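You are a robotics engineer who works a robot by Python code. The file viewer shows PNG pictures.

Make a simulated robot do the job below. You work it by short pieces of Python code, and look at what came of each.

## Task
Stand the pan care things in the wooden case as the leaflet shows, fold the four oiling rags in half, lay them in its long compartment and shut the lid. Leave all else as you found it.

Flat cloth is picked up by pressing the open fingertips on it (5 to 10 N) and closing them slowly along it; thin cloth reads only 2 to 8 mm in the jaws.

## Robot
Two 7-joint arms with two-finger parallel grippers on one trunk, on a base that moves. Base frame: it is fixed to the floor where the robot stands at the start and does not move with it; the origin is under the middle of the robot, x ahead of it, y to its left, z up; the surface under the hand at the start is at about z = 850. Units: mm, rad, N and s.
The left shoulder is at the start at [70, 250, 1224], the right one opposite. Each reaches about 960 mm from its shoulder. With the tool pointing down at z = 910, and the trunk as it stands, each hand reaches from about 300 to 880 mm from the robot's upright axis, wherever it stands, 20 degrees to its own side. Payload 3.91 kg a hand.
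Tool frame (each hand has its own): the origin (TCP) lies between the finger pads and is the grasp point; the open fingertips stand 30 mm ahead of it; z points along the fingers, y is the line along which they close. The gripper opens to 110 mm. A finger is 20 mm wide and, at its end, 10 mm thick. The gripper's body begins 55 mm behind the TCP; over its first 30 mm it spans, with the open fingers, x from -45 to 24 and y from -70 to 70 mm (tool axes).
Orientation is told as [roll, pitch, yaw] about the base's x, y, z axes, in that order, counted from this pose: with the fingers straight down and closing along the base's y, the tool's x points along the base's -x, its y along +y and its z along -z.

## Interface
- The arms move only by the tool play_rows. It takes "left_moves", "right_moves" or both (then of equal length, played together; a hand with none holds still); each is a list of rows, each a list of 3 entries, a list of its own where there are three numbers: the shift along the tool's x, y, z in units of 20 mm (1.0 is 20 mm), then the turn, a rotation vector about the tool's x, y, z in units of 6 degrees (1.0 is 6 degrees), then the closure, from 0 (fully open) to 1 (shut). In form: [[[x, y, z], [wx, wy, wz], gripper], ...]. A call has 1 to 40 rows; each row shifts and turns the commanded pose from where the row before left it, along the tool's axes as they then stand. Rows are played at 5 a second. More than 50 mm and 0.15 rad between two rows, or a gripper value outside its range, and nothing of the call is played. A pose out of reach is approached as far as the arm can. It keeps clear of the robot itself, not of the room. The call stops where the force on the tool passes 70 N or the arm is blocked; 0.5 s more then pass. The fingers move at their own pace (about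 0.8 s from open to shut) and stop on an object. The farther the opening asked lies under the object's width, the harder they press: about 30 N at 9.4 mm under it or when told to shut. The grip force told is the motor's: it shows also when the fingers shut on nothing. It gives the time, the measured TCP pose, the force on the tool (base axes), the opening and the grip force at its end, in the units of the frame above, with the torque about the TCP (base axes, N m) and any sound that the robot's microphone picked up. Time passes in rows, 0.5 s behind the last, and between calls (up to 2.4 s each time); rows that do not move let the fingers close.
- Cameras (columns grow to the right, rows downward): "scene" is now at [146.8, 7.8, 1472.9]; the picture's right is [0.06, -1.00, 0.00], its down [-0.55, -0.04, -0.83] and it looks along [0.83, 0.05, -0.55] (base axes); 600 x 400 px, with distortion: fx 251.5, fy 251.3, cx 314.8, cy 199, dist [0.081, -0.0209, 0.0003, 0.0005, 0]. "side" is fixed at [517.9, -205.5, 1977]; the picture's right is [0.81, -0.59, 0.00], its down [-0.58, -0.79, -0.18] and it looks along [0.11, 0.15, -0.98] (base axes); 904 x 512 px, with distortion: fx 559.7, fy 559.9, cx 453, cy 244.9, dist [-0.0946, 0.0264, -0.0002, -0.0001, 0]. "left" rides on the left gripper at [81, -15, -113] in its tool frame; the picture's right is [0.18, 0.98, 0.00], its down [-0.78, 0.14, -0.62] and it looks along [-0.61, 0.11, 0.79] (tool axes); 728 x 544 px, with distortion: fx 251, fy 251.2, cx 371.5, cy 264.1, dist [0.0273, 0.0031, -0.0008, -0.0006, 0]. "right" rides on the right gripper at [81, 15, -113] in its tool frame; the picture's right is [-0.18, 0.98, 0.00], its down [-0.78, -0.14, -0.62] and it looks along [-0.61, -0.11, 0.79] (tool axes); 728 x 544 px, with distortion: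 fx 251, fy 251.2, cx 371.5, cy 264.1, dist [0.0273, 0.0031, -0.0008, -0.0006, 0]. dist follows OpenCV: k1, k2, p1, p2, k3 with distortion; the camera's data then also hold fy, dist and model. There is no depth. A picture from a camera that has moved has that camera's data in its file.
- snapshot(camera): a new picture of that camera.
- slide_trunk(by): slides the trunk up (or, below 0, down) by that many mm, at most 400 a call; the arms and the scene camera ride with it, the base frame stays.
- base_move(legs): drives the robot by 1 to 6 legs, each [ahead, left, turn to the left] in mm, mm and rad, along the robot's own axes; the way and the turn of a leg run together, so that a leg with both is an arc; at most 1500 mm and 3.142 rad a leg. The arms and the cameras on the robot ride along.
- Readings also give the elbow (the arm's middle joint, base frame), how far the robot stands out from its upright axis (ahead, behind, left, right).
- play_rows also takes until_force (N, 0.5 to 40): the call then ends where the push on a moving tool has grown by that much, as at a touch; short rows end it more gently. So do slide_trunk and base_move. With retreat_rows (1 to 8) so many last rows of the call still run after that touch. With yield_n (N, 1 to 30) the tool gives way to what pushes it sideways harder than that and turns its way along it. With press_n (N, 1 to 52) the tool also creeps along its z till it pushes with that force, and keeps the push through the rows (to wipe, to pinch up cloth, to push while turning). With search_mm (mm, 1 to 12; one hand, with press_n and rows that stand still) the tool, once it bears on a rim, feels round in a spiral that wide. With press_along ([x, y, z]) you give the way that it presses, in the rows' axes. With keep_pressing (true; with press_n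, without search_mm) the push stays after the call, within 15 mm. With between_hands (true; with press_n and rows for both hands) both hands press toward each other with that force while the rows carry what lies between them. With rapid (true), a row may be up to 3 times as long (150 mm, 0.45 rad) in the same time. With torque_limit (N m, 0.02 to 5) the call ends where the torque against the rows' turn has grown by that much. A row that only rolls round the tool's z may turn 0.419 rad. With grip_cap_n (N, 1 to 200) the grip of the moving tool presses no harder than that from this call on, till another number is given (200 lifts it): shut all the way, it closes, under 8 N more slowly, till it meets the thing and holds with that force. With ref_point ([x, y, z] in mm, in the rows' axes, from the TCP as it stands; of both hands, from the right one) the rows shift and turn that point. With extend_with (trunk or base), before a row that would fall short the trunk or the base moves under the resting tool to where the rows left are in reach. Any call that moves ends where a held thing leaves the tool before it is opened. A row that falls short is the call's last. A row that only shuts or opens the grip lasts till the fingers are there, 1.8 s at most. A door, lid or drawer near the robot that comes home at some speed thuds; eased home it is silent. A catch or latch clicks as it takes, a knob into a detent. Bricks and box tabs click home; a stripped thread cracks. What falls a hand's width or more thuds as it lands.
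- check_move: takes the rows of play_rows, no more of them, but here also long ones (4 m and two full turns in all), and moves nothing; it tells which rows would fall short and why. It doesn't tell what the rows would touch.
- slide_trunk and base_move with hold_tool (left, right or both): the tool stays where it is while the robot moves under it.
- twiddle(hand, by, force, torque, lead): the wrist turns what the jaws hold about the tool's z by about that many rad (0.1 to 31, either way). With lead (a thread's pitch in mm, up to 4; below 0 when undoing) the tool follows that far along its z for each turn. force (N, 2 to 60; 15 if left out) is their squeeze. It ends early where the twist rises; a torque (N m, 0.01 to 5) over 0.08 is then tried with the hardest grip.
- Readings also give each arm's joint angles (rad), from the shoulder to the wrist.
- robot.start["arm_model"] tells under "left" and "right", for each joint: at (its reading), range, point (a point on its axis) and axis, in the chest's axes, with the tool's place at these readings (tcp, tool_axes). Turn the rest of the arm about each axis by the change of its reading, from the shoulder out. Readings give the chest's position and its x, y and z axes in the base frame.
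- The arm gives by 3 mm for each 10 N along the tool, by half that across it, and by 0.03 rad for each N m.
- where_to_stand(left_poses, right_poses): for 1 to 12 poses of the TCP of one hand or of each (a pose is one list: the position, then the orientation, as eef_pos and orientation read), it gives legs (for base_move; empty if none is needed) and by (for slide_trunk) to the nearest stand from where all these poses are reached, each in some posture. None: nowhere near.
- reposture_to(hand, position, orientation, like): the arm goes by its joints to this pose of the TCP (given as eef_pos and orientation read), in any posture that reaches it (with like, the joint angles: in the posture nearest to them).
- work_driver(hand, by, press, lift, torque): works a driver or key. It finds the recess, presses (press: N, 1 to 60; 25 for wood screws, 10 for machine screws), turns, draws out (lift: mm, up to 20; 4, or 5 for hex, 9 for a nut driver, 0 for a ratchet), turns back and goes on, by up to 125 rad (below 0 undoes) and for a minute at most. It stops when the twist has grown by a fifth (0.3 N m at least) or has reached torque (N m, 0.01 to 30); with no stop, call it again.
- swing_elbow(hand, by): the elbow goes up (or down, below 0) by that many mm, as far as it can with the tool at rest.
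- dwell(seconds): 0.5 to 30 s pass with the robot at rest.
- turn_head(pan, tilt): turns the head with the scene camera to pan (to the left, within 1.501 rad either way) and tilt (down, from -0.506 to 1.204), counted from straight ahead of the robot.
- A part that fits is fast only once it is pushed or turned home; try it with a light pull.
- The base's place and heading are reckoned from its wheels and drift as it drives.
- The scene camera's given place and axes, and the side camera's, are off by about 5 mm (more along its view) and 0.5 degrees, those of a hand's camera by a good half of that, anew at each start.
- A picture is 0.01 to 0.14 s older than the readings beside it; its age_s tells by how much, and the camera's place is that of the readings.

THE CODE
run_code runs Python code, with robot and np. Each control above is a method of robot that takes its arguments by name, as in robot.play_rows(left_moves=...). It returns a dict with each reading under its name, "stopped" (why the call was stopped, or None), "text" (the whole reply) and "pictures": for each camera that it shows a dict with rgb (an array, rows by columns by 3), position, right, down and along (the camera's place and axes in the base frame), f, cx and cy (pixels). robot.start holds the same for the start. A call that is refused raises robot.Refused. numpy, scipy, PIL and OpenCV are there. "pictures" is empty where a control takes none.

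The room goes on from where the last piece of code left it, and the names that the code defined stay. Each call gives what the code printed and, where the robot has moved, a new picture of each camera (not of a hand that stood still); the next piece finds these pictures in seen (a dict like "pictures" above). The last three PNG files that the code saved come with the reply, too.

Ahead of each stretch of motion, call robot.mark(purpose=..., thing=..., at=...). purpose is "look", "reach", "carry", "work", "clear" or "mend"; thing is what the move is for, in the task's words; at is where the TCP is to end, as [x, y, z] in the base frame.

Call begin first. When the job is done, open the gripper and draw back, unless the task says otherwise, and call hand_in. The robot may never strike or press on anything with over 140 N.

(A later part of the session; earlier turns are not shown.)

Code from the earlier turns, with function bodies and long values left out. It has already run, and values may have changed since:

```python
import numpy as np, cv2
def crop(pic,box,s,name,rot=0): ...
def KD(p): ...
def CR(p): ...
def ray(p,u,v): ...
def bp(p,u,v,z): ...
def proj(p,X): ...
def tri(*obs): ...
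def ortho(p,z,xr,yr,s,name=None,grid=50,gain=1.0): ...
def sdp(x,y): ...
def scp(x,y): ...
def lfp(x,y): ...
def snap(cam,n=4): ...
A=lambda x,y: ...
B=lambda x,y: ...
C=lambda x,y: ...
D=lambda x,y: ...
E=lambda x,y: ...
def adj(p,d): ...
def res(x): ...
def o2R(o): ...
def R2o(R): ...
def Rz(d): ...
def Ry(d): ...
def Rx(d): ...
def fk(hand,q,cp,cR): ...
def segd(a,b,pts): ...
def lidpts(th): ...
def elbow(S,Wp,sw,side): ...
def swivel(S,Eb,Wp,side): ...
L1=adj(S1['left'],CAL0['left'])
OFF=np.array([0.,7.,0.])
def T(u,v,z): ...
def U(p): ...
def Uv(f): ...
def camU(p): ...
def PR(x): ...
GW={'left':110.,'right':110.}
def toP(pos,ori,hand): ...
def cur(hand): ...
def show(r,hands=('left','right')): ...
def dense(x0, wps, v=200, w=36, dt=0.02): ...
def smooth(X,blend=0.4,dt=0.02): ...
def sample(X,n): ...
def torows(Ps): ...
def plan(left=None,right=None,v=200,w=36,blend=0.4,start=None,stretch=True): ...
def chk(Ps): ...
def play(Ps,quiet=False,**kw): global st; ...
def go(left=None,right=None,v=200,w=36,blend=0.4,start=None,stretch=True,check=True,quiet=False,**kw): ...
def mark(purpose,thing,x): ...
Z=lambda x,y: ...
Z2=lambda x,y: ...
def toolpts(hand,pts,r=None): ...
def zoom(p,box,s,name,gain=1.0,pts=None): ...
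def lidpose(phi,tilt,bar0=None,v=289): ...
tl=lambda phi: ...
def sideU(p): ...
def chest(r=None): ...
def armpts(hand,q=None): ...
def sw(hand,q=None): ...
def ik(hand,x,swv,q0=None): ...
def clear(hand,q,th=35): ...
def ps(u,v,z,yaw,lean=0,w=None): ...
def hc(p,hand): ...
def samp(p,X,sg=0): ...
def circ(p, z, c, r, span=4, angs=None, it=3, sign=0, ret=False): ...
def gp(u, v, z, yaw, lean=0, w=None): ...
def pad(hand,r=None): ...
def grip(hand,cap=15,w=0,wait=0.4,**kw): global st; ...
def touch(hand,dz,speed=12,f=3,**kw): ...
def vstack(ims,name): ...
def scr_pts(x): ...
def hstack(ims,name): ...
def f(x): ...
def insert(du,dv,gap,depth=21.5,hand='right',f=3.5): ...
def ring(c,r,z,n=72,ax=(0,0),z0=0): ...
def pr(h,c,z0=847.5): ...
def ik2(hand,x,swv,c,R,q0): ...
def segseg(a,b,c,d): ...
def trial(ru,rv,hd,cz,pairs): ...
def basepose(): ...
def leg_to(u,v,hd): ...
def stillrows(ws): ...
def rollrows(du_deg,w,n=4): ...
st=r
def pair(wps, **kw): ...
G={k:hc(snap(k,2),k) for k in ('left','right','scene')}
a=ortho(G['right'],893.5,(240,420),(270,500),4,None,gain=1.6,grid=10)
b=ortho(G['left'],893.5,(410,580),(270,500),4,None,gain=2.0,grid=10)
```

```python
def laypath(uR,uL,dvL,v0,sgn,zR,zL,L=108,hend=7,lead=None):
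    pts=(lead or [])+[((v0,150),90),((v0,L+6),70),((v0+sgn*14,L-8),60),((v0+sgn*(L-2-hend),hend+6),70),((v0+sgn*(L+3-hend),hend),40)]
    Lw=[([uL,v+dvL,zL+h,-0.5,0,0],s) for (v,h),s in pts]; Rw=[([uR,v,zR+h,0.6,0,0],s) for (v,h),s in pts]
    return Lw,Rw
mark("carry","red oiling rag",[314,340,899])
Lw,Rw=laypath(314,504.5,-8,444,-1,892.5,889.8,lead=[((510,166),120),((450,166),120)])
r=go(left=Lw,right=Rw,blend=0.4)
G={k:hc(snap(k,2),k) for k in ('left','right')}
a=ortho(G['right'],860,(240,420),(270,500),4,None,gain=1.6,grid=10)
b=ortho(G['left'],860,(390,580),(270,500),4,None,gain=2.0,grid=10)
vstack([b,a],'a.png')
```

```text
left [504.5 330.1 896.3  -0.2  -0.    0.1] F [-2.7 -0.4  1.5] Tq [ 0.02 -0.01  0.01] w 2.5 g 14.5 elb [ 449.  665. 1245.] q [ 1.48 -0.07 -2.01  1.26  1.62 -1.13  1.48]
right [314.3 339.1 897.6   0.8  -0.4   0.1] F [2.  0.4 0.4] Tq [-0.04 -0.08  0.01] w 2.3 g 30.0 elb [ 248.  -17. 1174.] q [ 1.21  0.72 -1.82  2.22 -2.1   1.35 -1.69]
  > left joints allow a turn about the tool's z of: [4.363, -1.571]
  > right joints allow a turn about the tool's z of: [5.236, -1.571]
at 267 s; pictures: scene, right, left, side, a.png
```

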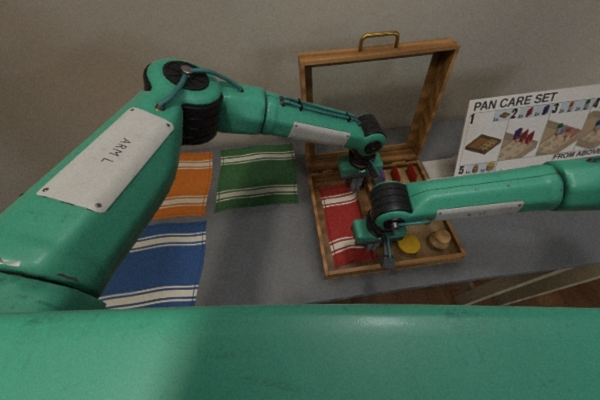

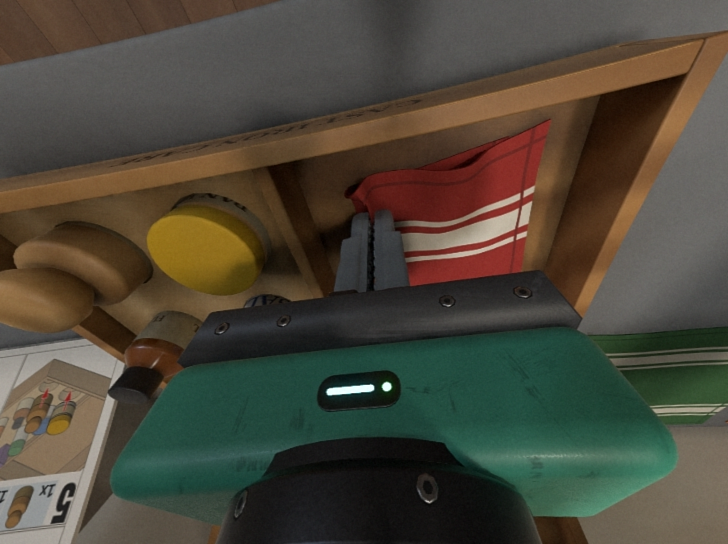

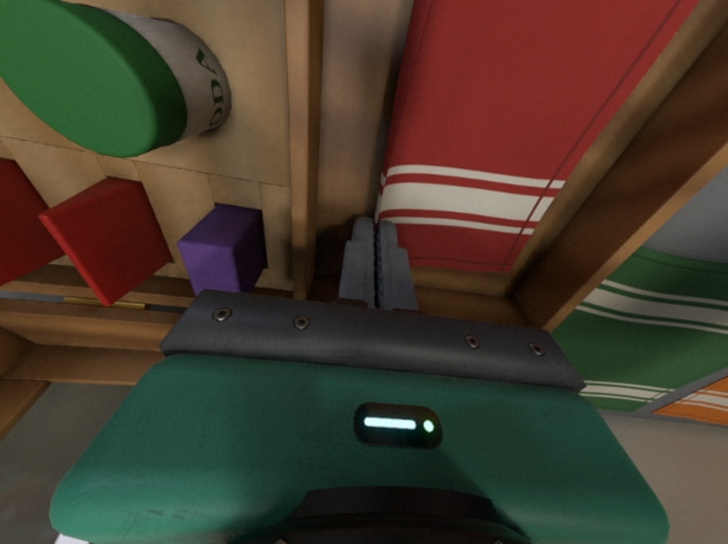

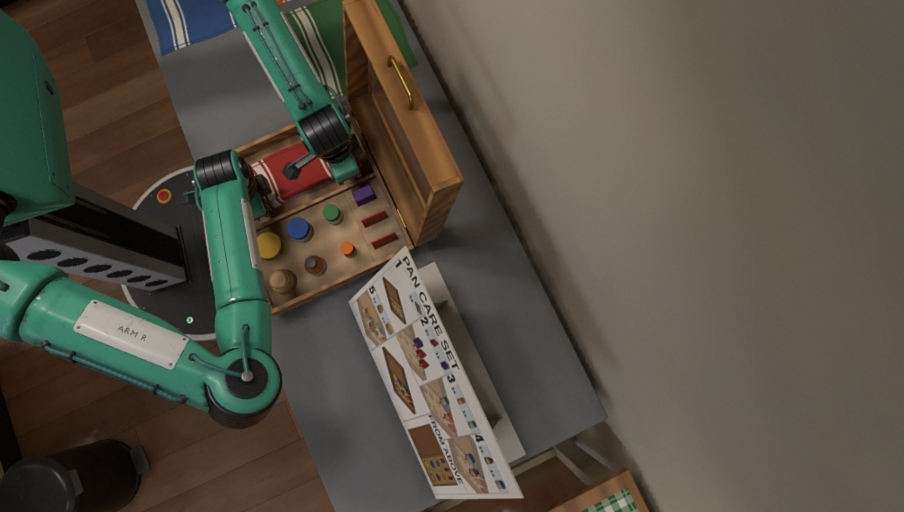

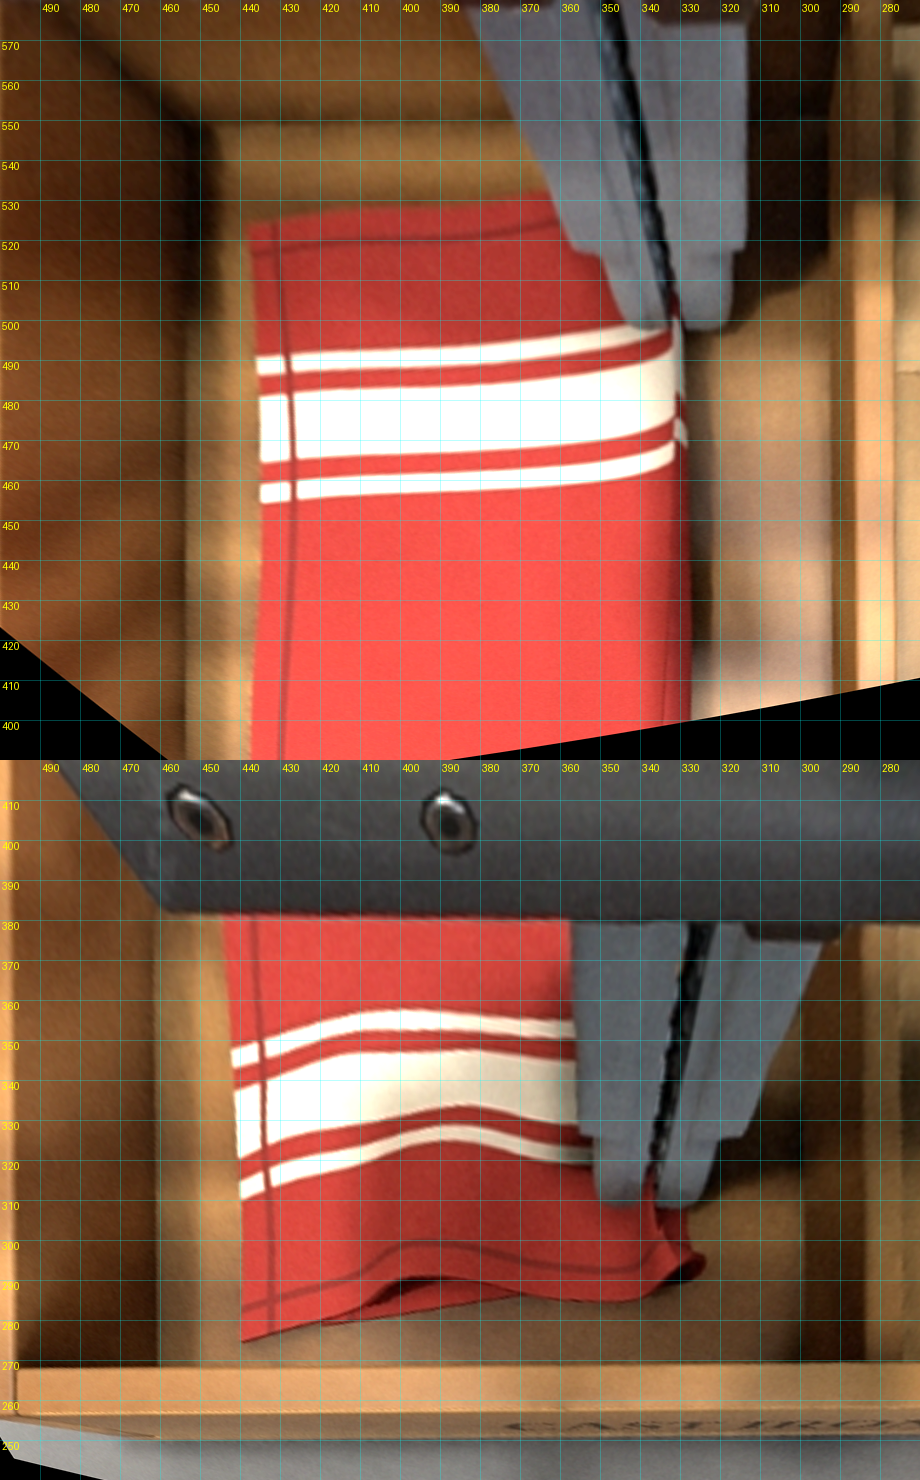

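```python
mark("clear","red oiling rag",[314,335,1000])
go(left=[[None]*6+[16]],right=[[None]*6+[16]],blend=0.1,check=False,quiet=True)
r=pair([([0,-10,3],35),([0,-10,40],80),([0,30,105,30],130)],blend=0.4)
G={k:hc(snap(k,2),k) for k in ('left','right')}
a=ortho(G['right'],860,(240,440),(270,500),4,None,gain=1.6,grid=10)
b=ortho(G['left'],860,(390,580),(270,500),4,None,gain=2.0,grid=10)
vstack([b,a],'a.png')
print('wall foot',U(bp(L1,572,257,0))+OFF,U(bp(L1,610,271,0))+OFF)
```

```text
left [ 504.8  361.1 1001.4   -0.3   -0.2    0. ] F [-0.4 -0.5  0.4] Tq [ 0.06 -0.05  0.  ] w 29.1 g 0.1 elb [ 460.  712. 1316.] q [ 1.66  0.05 -1.93  1.46  1.7  -1.22  1.52]
right [ 314.2  370.8 1002.9    1.2   -0.1    0.1] F [0.  0.3 0. ] Tq [-0.02  0.01  0.  ] w 28.3 g 0.1 elb [ 282.   -0. 1218.] q [ 1.37  0.66 -1.67  2.33 -1.84  1.5  -1.6 ]
  > left joints allow a turn about the tool's z of: [4.363, -1.571]
  > right joints allow a turn about the tool's z of: [4.712, -1.396]
wall foot [ 804.229 2037.354    0.   ] [ 805.68  2354.579    0.   ]
at 275 s; pictures: scene, right, left, side, a.png
```

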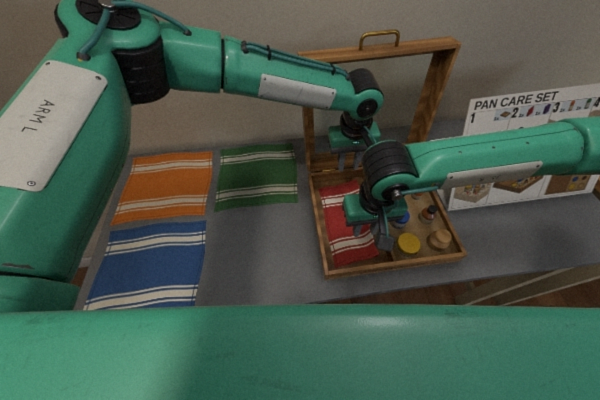

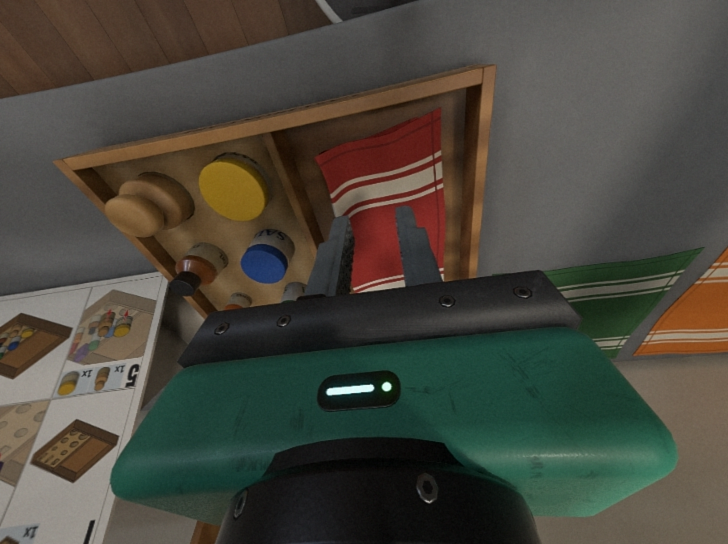

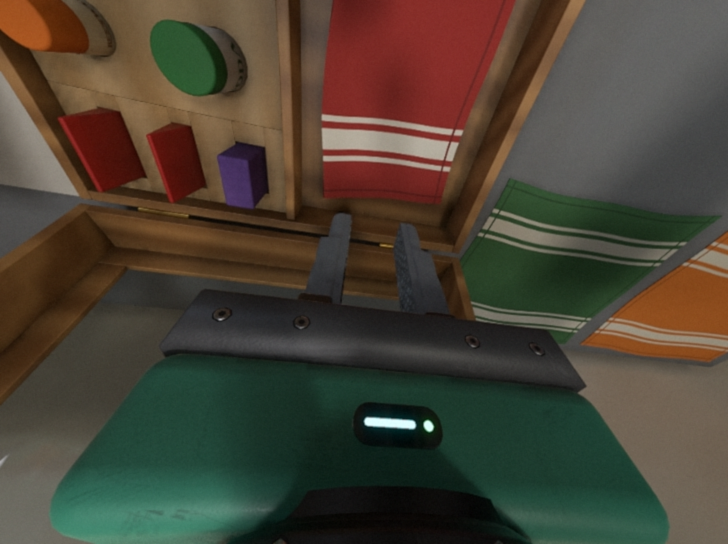

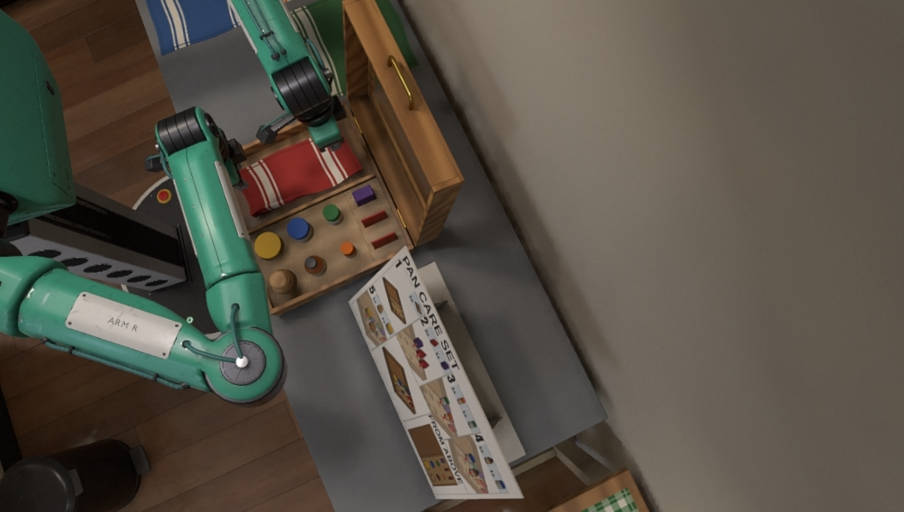

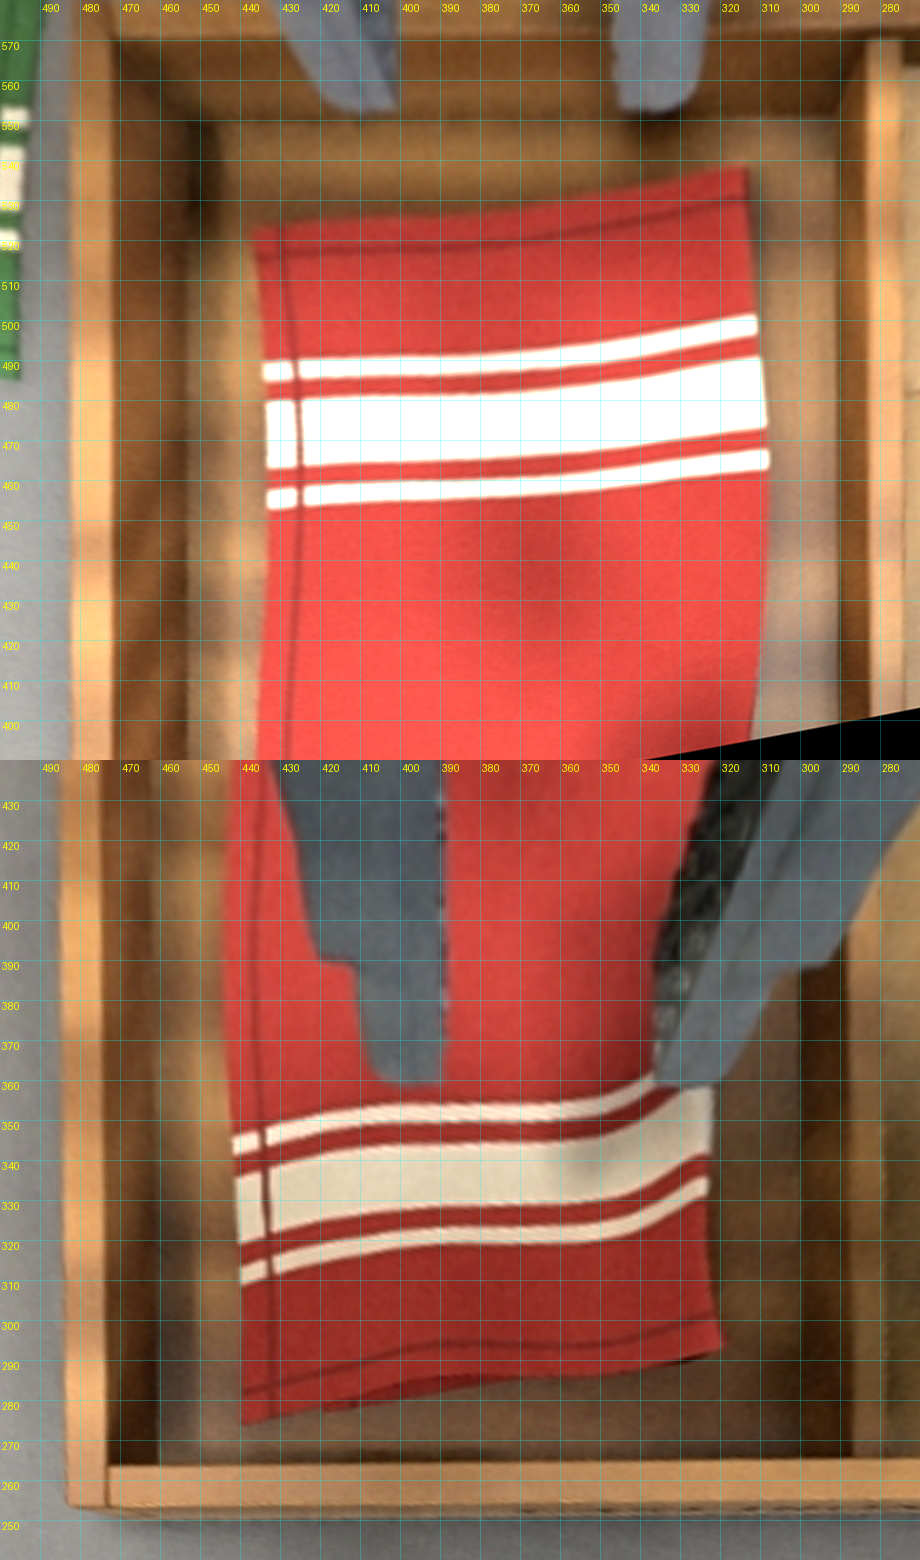

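```python
mark("reach","green oiling rag",[524,636,883])
wl=[[505,560,1005,-0.5,0,0,46],[600,625,1000],[705,620,970],([715,620,920,-0.6,0,0,46],110)]
wr=[[314,570,1005,0.9,0,0,46],[409,640,1000],[514,636,970],([524,636,920,0.9,0,0,46],110)]
print(chk(plan(left=wl+[[715,620,878],[715,620,1045],[520,600,1055],[504,440,1055]],right=wr+[[524,636,880],[524,636,1047],[329,612,1057],[314,448,1057]],v=170)))
go(left=wl,right=wr,v=190,blend=0.5)
for h in ('left','right'):
    p=armpts(h)[0]; print(h,'lid',round(segd(p[5],p[3],lidpts(100))))
G={k:hc(snap(k,3),k) for k in ('left','right')}
a=ortho(G['right'],850,(470,600),(490,780),4,None,gain=1.6,grid=10)
b=ortho(G['left'],850,(620,780),(475,765),4,None,gain=1.8,grid=10)
vstack([b,a],'a.png')
```

```text
every row is in reach
left [714.8 619.9 919.7  -0.7   0.2   0. ] F [-0.6 -0.   0.6] Tq [ 0.   -0.08  0.  ] w 46.2 g 0.0 elb [ 454.  847. 1259.] q [ 1.52  0.39 -2.    1.06  1.76 -1.15  0.78]
right [524.1 635.1 918.4   0.4   0.1   0.1] F [0.  0.4 0. ] Tq [-0.06  0.01  0.  ] w 46.4 g 0.0 elb [ 378.  297. 1174.] q [ 1.28 -0.15 -1.67  1.18 -1.82  1.4  -1.92]
  > left joints allow a turn about the tool's z of: [3.665, -2.269]
  > right joints allow a turn about the tool's z of: [5.236, -1.047]
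left lid 173
right lid 141
at 280 s; pictures: scene, right, left, side, a.png
```

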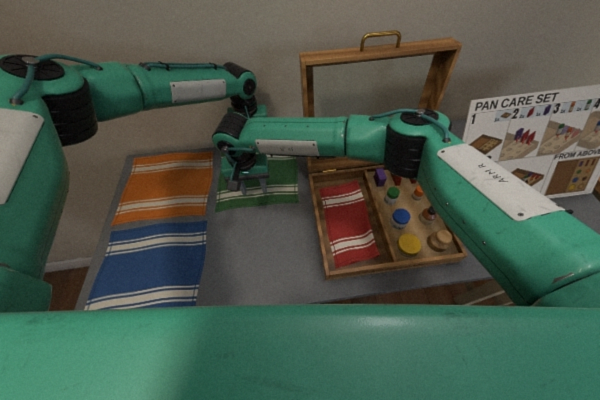

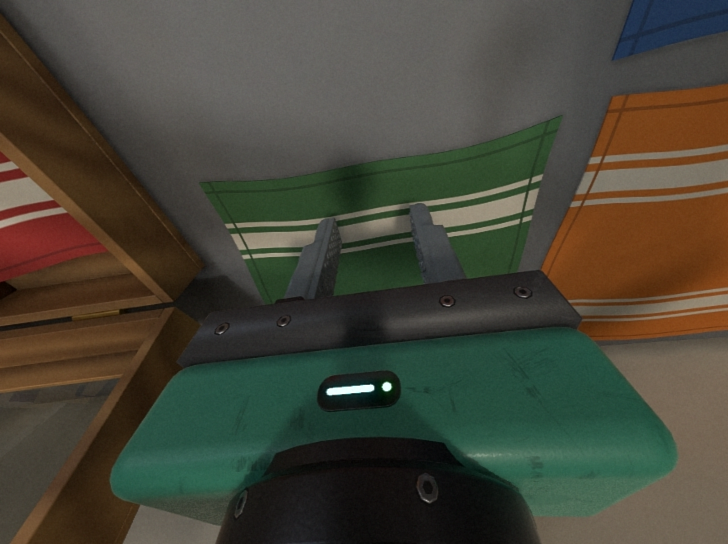

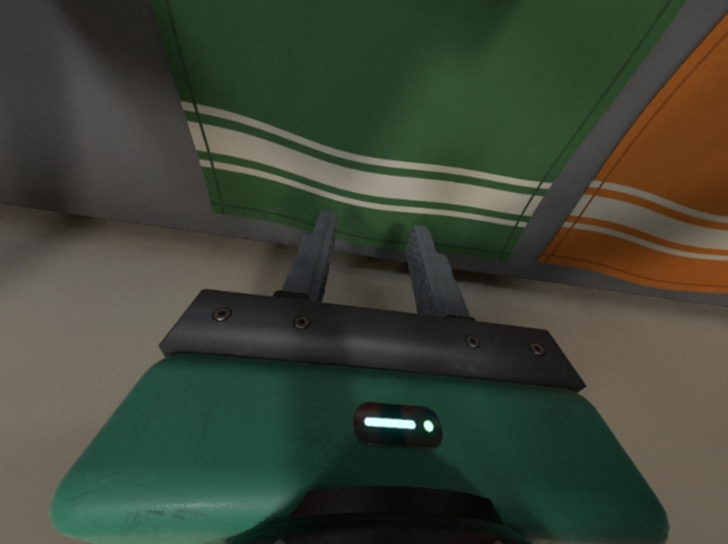

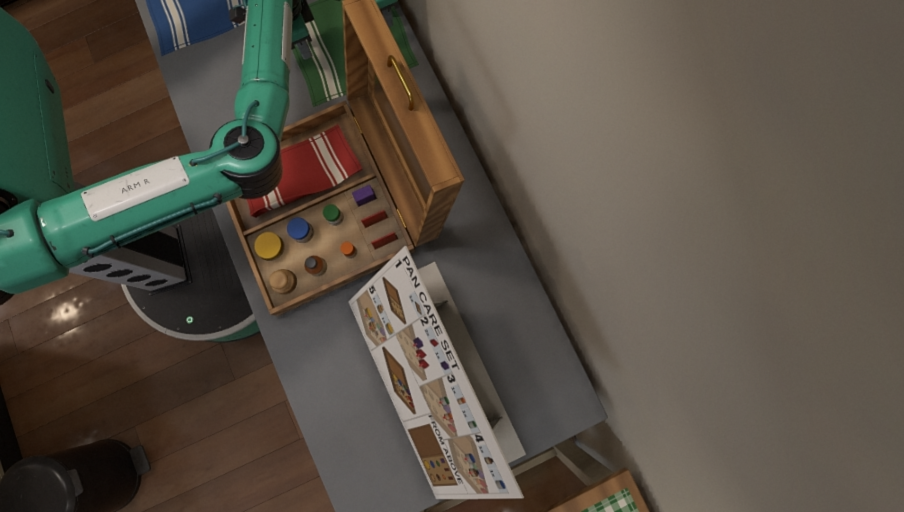

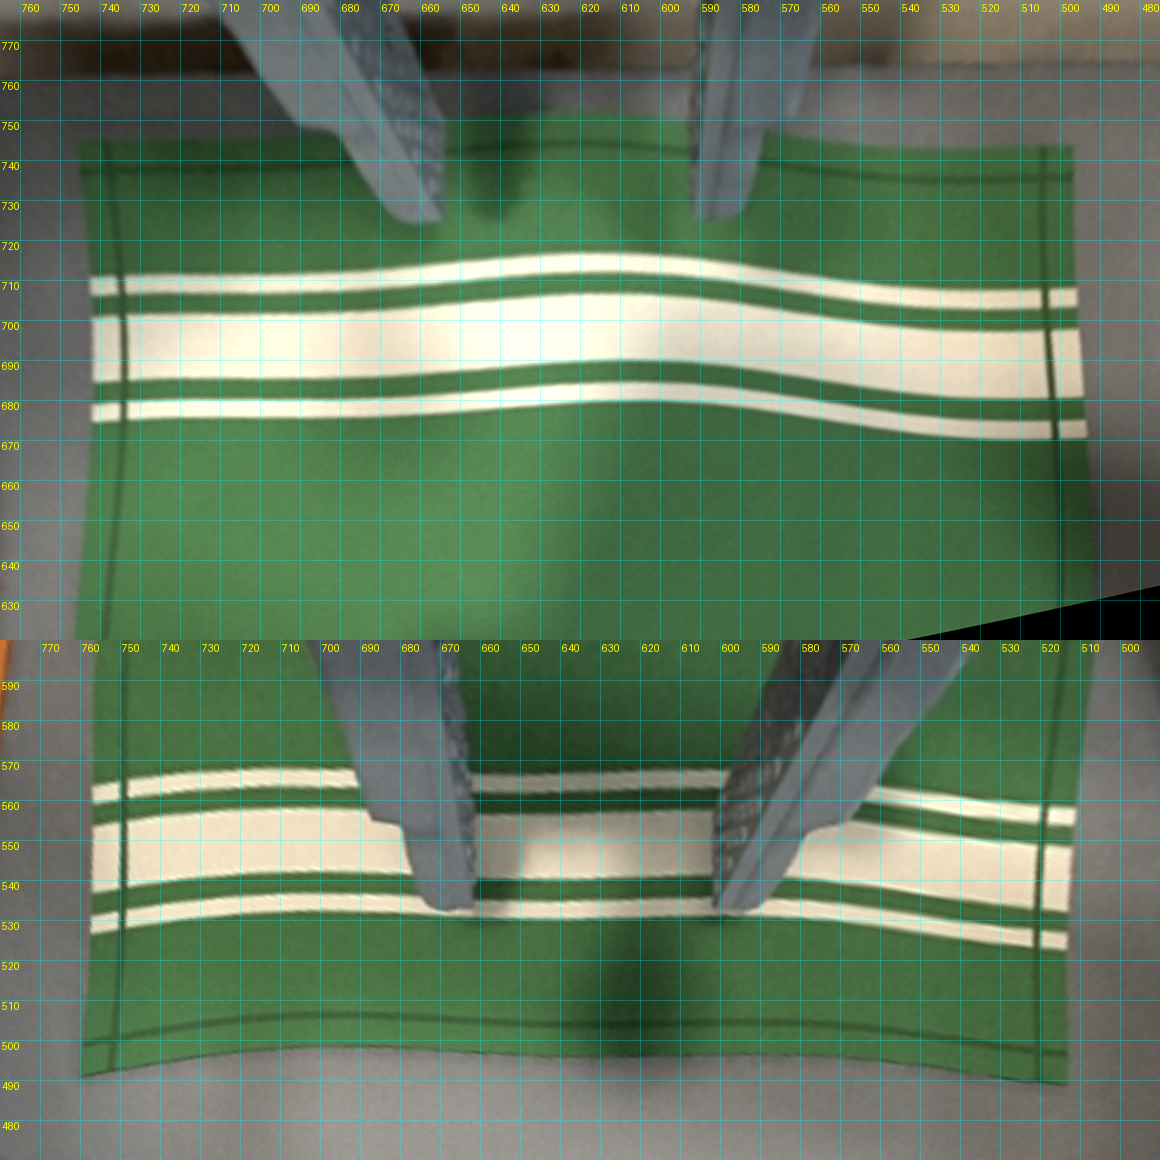

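```python
def pressdown(L,R,w=46):
    global st
    go(left=[L+[w]],right=[R+[w]],v=80,blend=0.3,quiet=True); b=st
    r=robot.play_rows(left_moves=stillrows([w]*6),right_moves=stillrows([w]*6),press_n=7.5); st=r; show(r)
    out={}
    for h in ('left','right'):
        F=Uv(r[h+'_force'])-Uv(b[h+'_force']); Tq=Uv(r[h+'_ft_torque'])-Uv(b[h+'_ft_torque'])
        out[h]=(Tq[0]-0.03*F[1])/max(F[2],1)*1000; print(h,'F',F.round(1),'load offset mm',round(out[h],1))
    return out
off=pressdown([717,619.4,885,-0.6,0,0],[526,635.3,886,0.9,0,0])
```

```text
left [717.7 619.6 878.8  -0.5  -0.3   0. ] F [0.4 0.6 8. ] Tq [ 0.17 -0.13  0.  ] w 46.2 g 0.4 elb [ 454.  835. 1229.] q [ 1.44  0.36 -1.98  0.98  1.73 -1.11  0.75]
right [526.4 635.8 880.7   1.   -0.   -0.3] F [ 0.3 -0.   8. ] Tq [-0.26  0.08  0.07] w 46.4 g 0.4 elb [ 371.  304. 1155.] q [ 1.23 -0.17 -1.7   1.11 -1.84  1.34 -1.95]
  > left_mean force: [0.53, 0.14, 4.43]
  > right_mean force: [0.15, -0.21, 4.21]
  > left joints allow a turn about the tool's z of: [3.665, -2.269]
  > right joints allow a turn about the tool's z of: [5.236, -1.047]
left F [0.7 0.6 7.3] load offset mm 20.6
right F [ 0.4 -0.5  8. ] load offset mm -21.6
at 282 s; pictures: scene, right, left, side
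```

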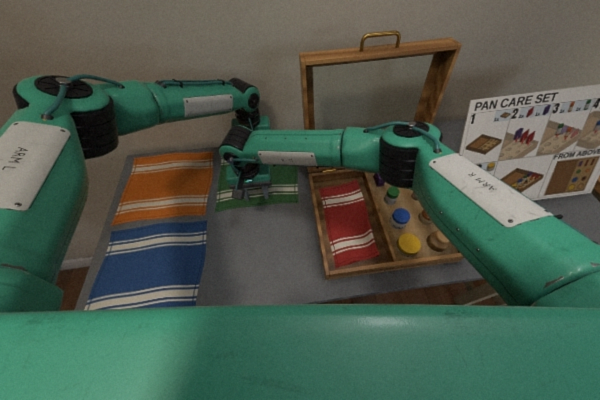

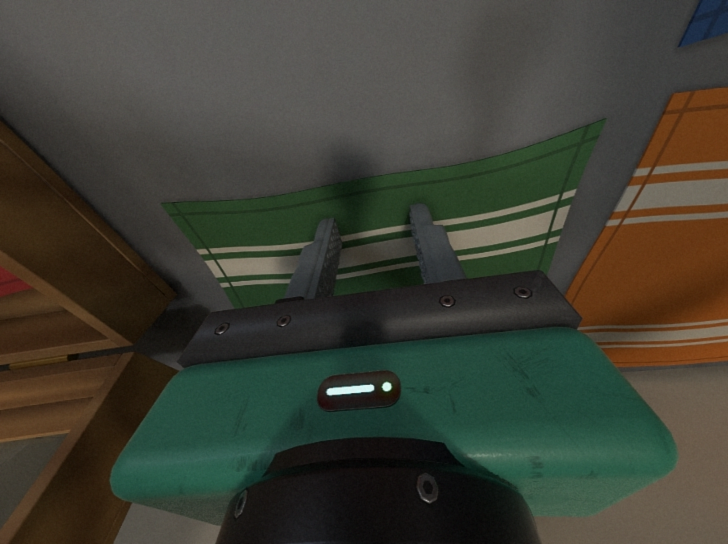

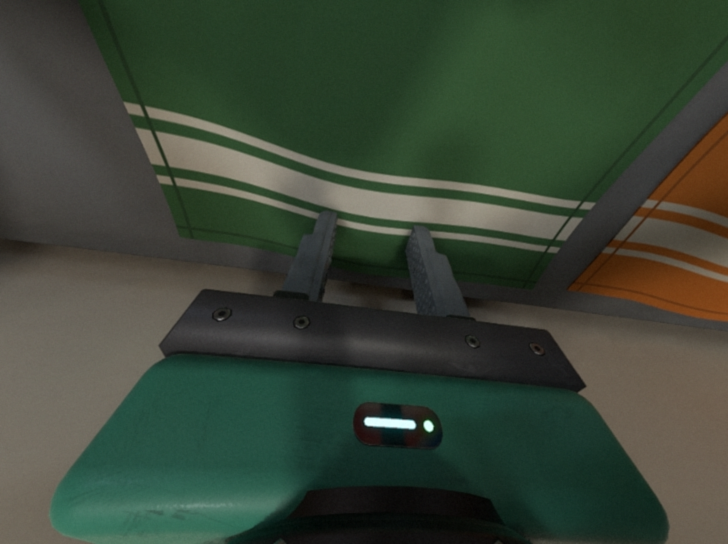

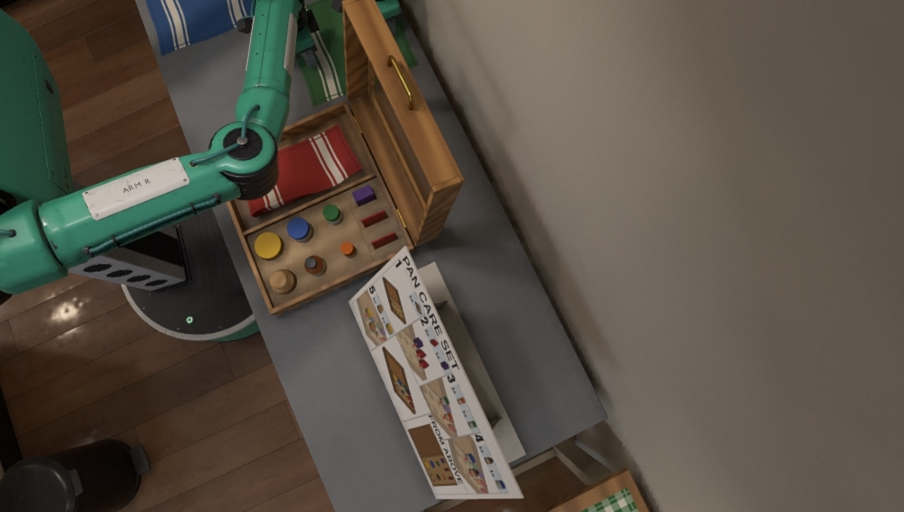

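```python
def pinch(off):
    global st
    ws=[41,36,31,26,21,16,10,4,0]
    k=lambda o: float(np.clip(o/22*0.33,-0.6,0.6))
    r=robot.play_rows(left_moves=rollrows(k(off['left']),46,2)+stillrows(ws),right_moves=rollrows(k(off['right']),46,2)+stillrows(ws),press_n=7.5); st=r; GW['left']=GW['right']=0; show(r)
mark("work","green oiling rag",[526,635,1030])
pinch(off)
G={k:hc(snap(k,2),k) for k in ('left','right')}
a=ortho(G['right'],850,(470,590),(490,780),4,None,gain=1.6,grid=10)
b=ortho(G['left'],850,(620,770),(475,765),4,None,gain=1.8,grid=10)
vstack([b,a],'a.png')
```

```text
left [717.6 619.4 878.8  -0.4  -0.2   0.1] F [-1.5  1.3  6.6] Tq [ 0.02 -0.05  0.03] w 2.3 g 20.3 elb [ 454.  834. 1229.] q [ 1.44  0.35 -1.98  0.97  1.73 -1.12  0.75]
right [526.1 636.3 880.3   0.5   0.    0.1] F [0.8 0.7 9.2] Tq [-0.02  0.06 -0.01] w 2.3 g 30.0 elb [ 370.  307. 1156.] q [ 1.23 -0.17 -1.71  1.11 -1.84  1.35 -1.95]
  > left_mean force: [-0.35, 0.89, 7.43]
  > right_mean force: [0.16, -0.34, 7.38]
  > left joints allow a turn about the tool's z of: [3.665, -2.269]
  > right joints allow a turn about the tool's z of: [5.236, -1.047]
at 287 s; pictures: scene, right, left, side, a.png
```

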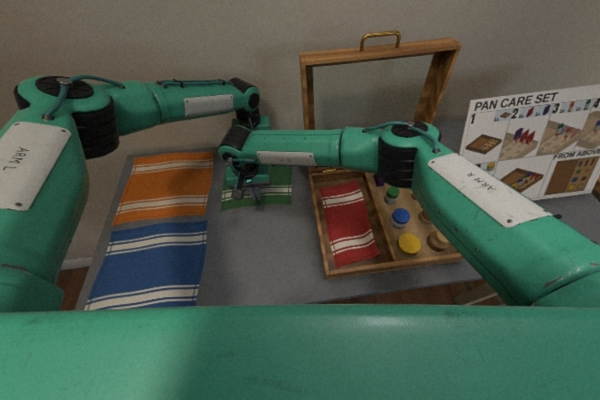

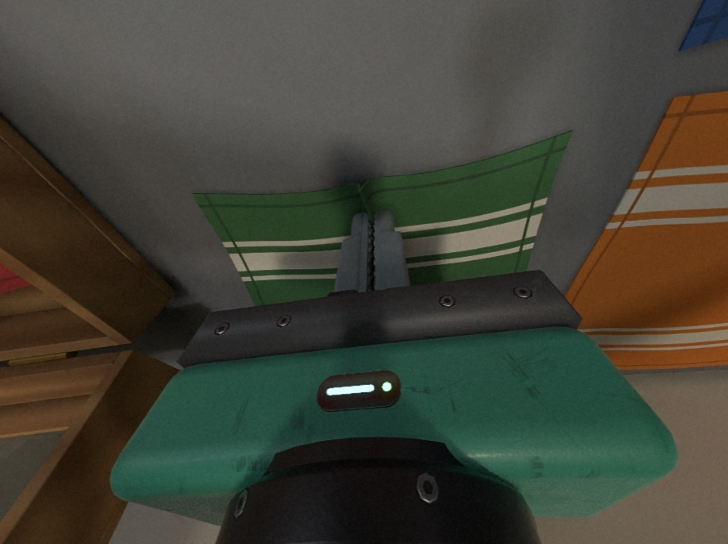

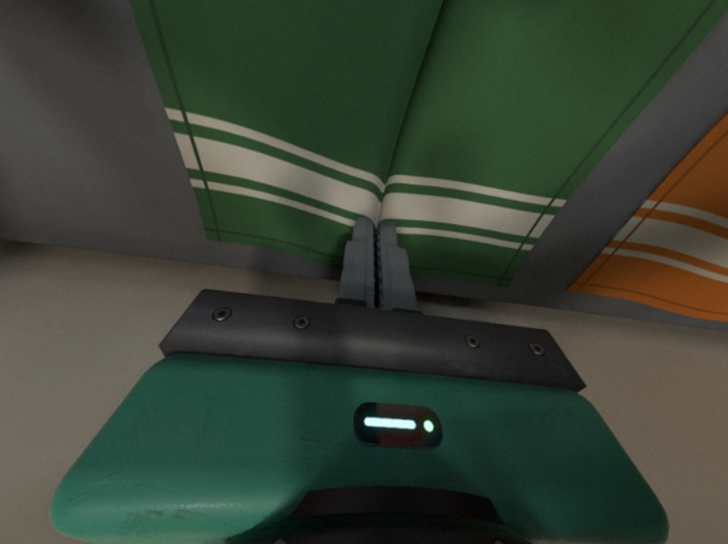

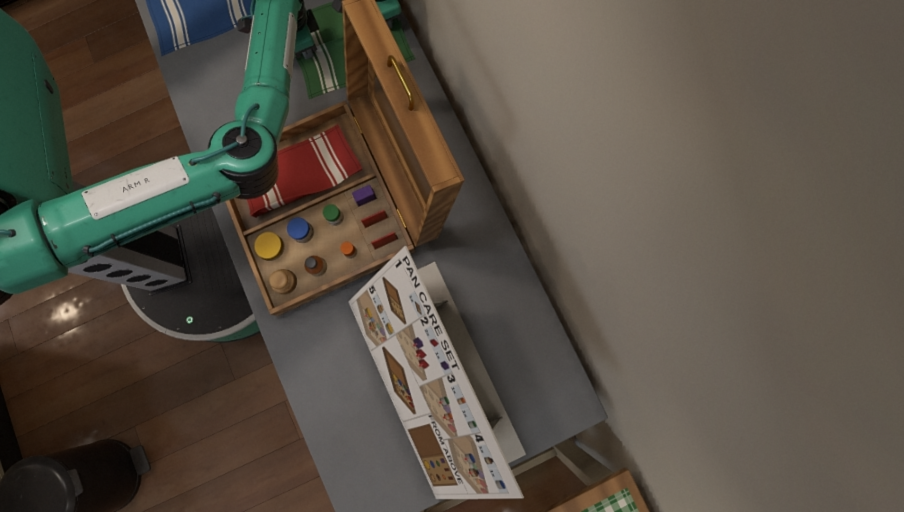

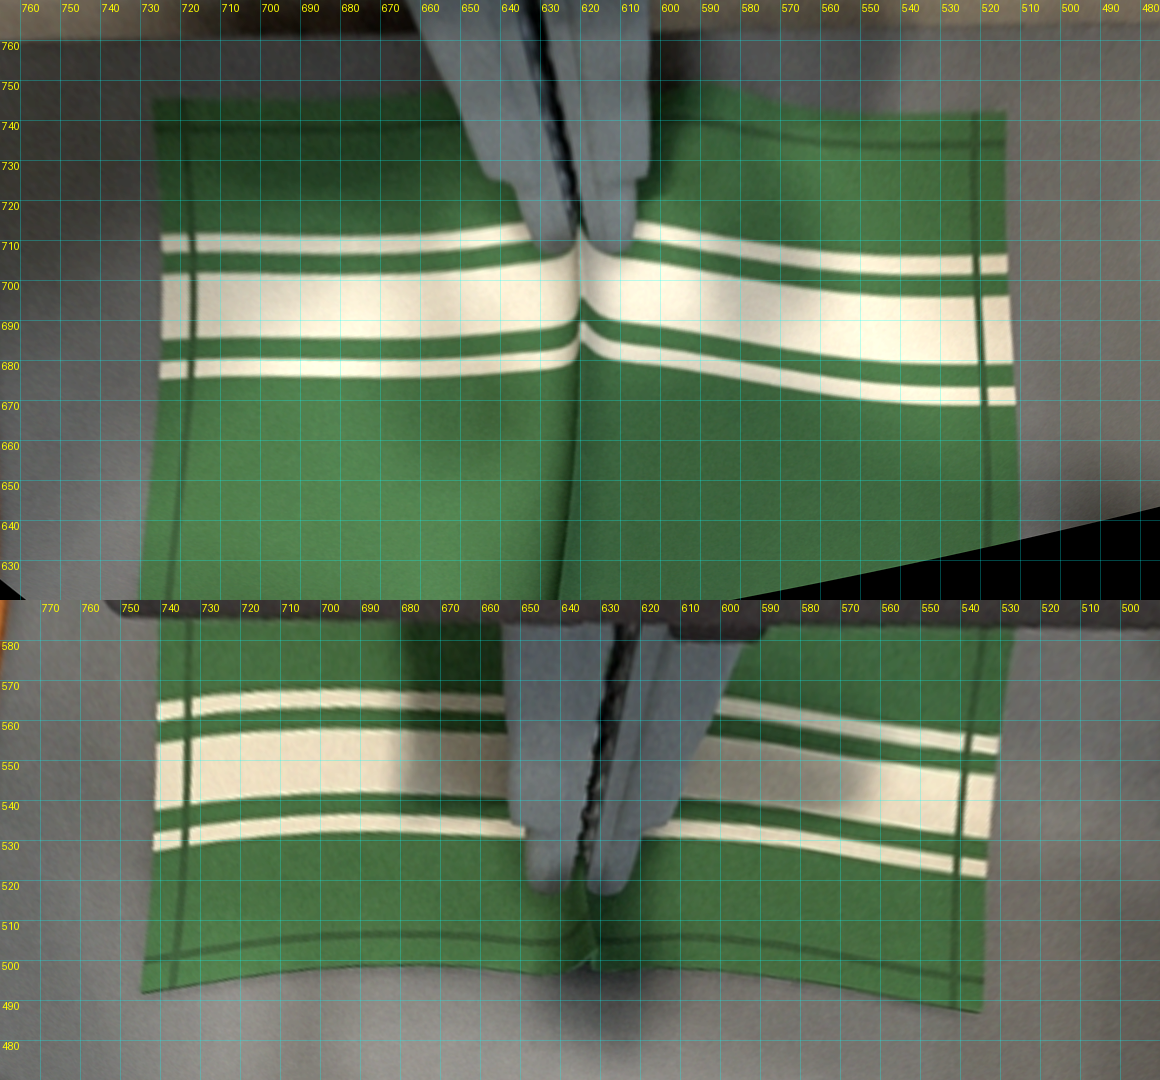

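```python
cl,cr=cur('left'),cur('right')
mark("work","green oiling rag",[490,632,1046])
Lw,Rw=laypath(313,503,-9,445,-1,892.5+4,889.8+4,lead=[((515,162),130),((451,162),120)])
up=lambda c,d,s:([c[0]+d[0],c[1]+d[1],c[2]+d[2]],s)
pre=[([0,0,30],60),([-10,0,125],110),([-70,-5,165],130),([-205,-25,174],140)]
Ps=plan(left=[up(cl,*p) for p in pre]+Lw,right=[up(cr,*p) for p in pre]+Rw,blend=0.45)
print(len(Ps['left']),chk(Ps)); d=Ps['left'][:,:3]-Ps['right'][:,:3]; print(np.linalg.norm(d,axis=1).round(1))
```

```text
39 every row is in reach
[192.2 192.2 192.2 192.3 192.3 192.3 192.4 192.4 193.  193.7 194.  194.4 194.8 195.  195.2 194.9 193.3 191.5 190.9 190.5 190.4 190.4 190.3 190.3 190.3 190.3
 190.3 190.3 190.3 190.3 190.3 190.3 190.3 190.3 190.3 190.2 190.2 190.2 190.2]
at 287 s; pictures: scene, side
```

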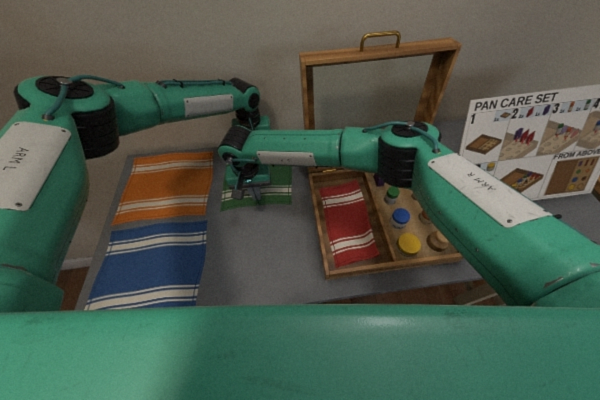

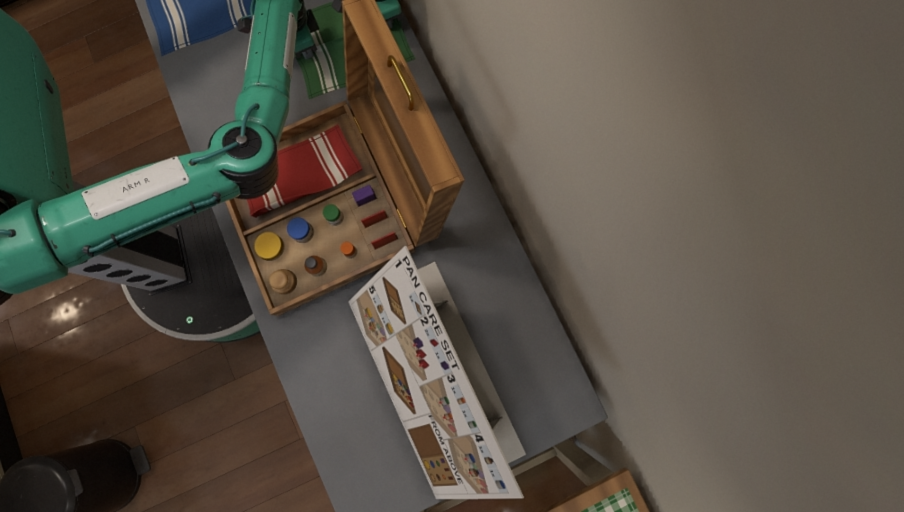

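```python
def pairplan(wr,off=None,frac=0.6,**kw):
    R=plan(right=wr,**kw)['right']; d0=cur('left')-cur('right'); d1=d0.copy()
    if off is not None: d1[:3]=off
    s=np.clip(np.linspace(0,1,len(R))/frac,0,1)[:,None]
    L=R+d0+(d1-d0)*s; L[:,6]=R[:,6]
    return {'left':L,'right':R}
def pairgo(wr,off=None,frac=0.6,v=200,blend=0.45,**kw):
    Ps=pairplan(wr,off,frac,v=v,blend=blend); c=chk(Ps)
    if not c.startswith('every row'): raise RuntimeError(c)
    return play(Ps,**kw)
r=pairgo([up(cr,*p) for p in pre]+[([313,520,1058],130)],off=[190,-9,-2.7],frac=1.0)
G={k:hc(snap(k,2),k) for k in ('left','right')}
hstack([zoom(G['left'],(220,0,520,320),2.2,None,1.6),zoom(G['right'],(220,0,520,320),2.2,None,1.4)],'a.png')
```

```text
left [ 502.8  511.  1051.4   -0.6   -0.     0. ] F [-1.6  0.   0.5] Tq [-0.01 -0.02  0.  ] w 2.3 g 20.1 elb [ 447.  863. 1355.] q [ 1.77  0.43 -1.93  1.82  1.68 -1.25  1.48]
right [ 312.2  519.7 1052.8    0.6   -0.1    0. ] F [ 1.2  0.1 -0.3] Tq [-0.02 -0.04  0.01] w 2.3 g 30.1 elb [ 373.  154. 1232.] q [ 1.43  0.21 -1.58  2.15 -1.72  1.6  -1.34]
  > left joints allow a turn about the tool's z of: [4.363, -1.571]
  > right joints allow a turn about the tool's z of: [4.363, -1.571]
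at 292 s; pictures: scene, right, left, side, a.png
```

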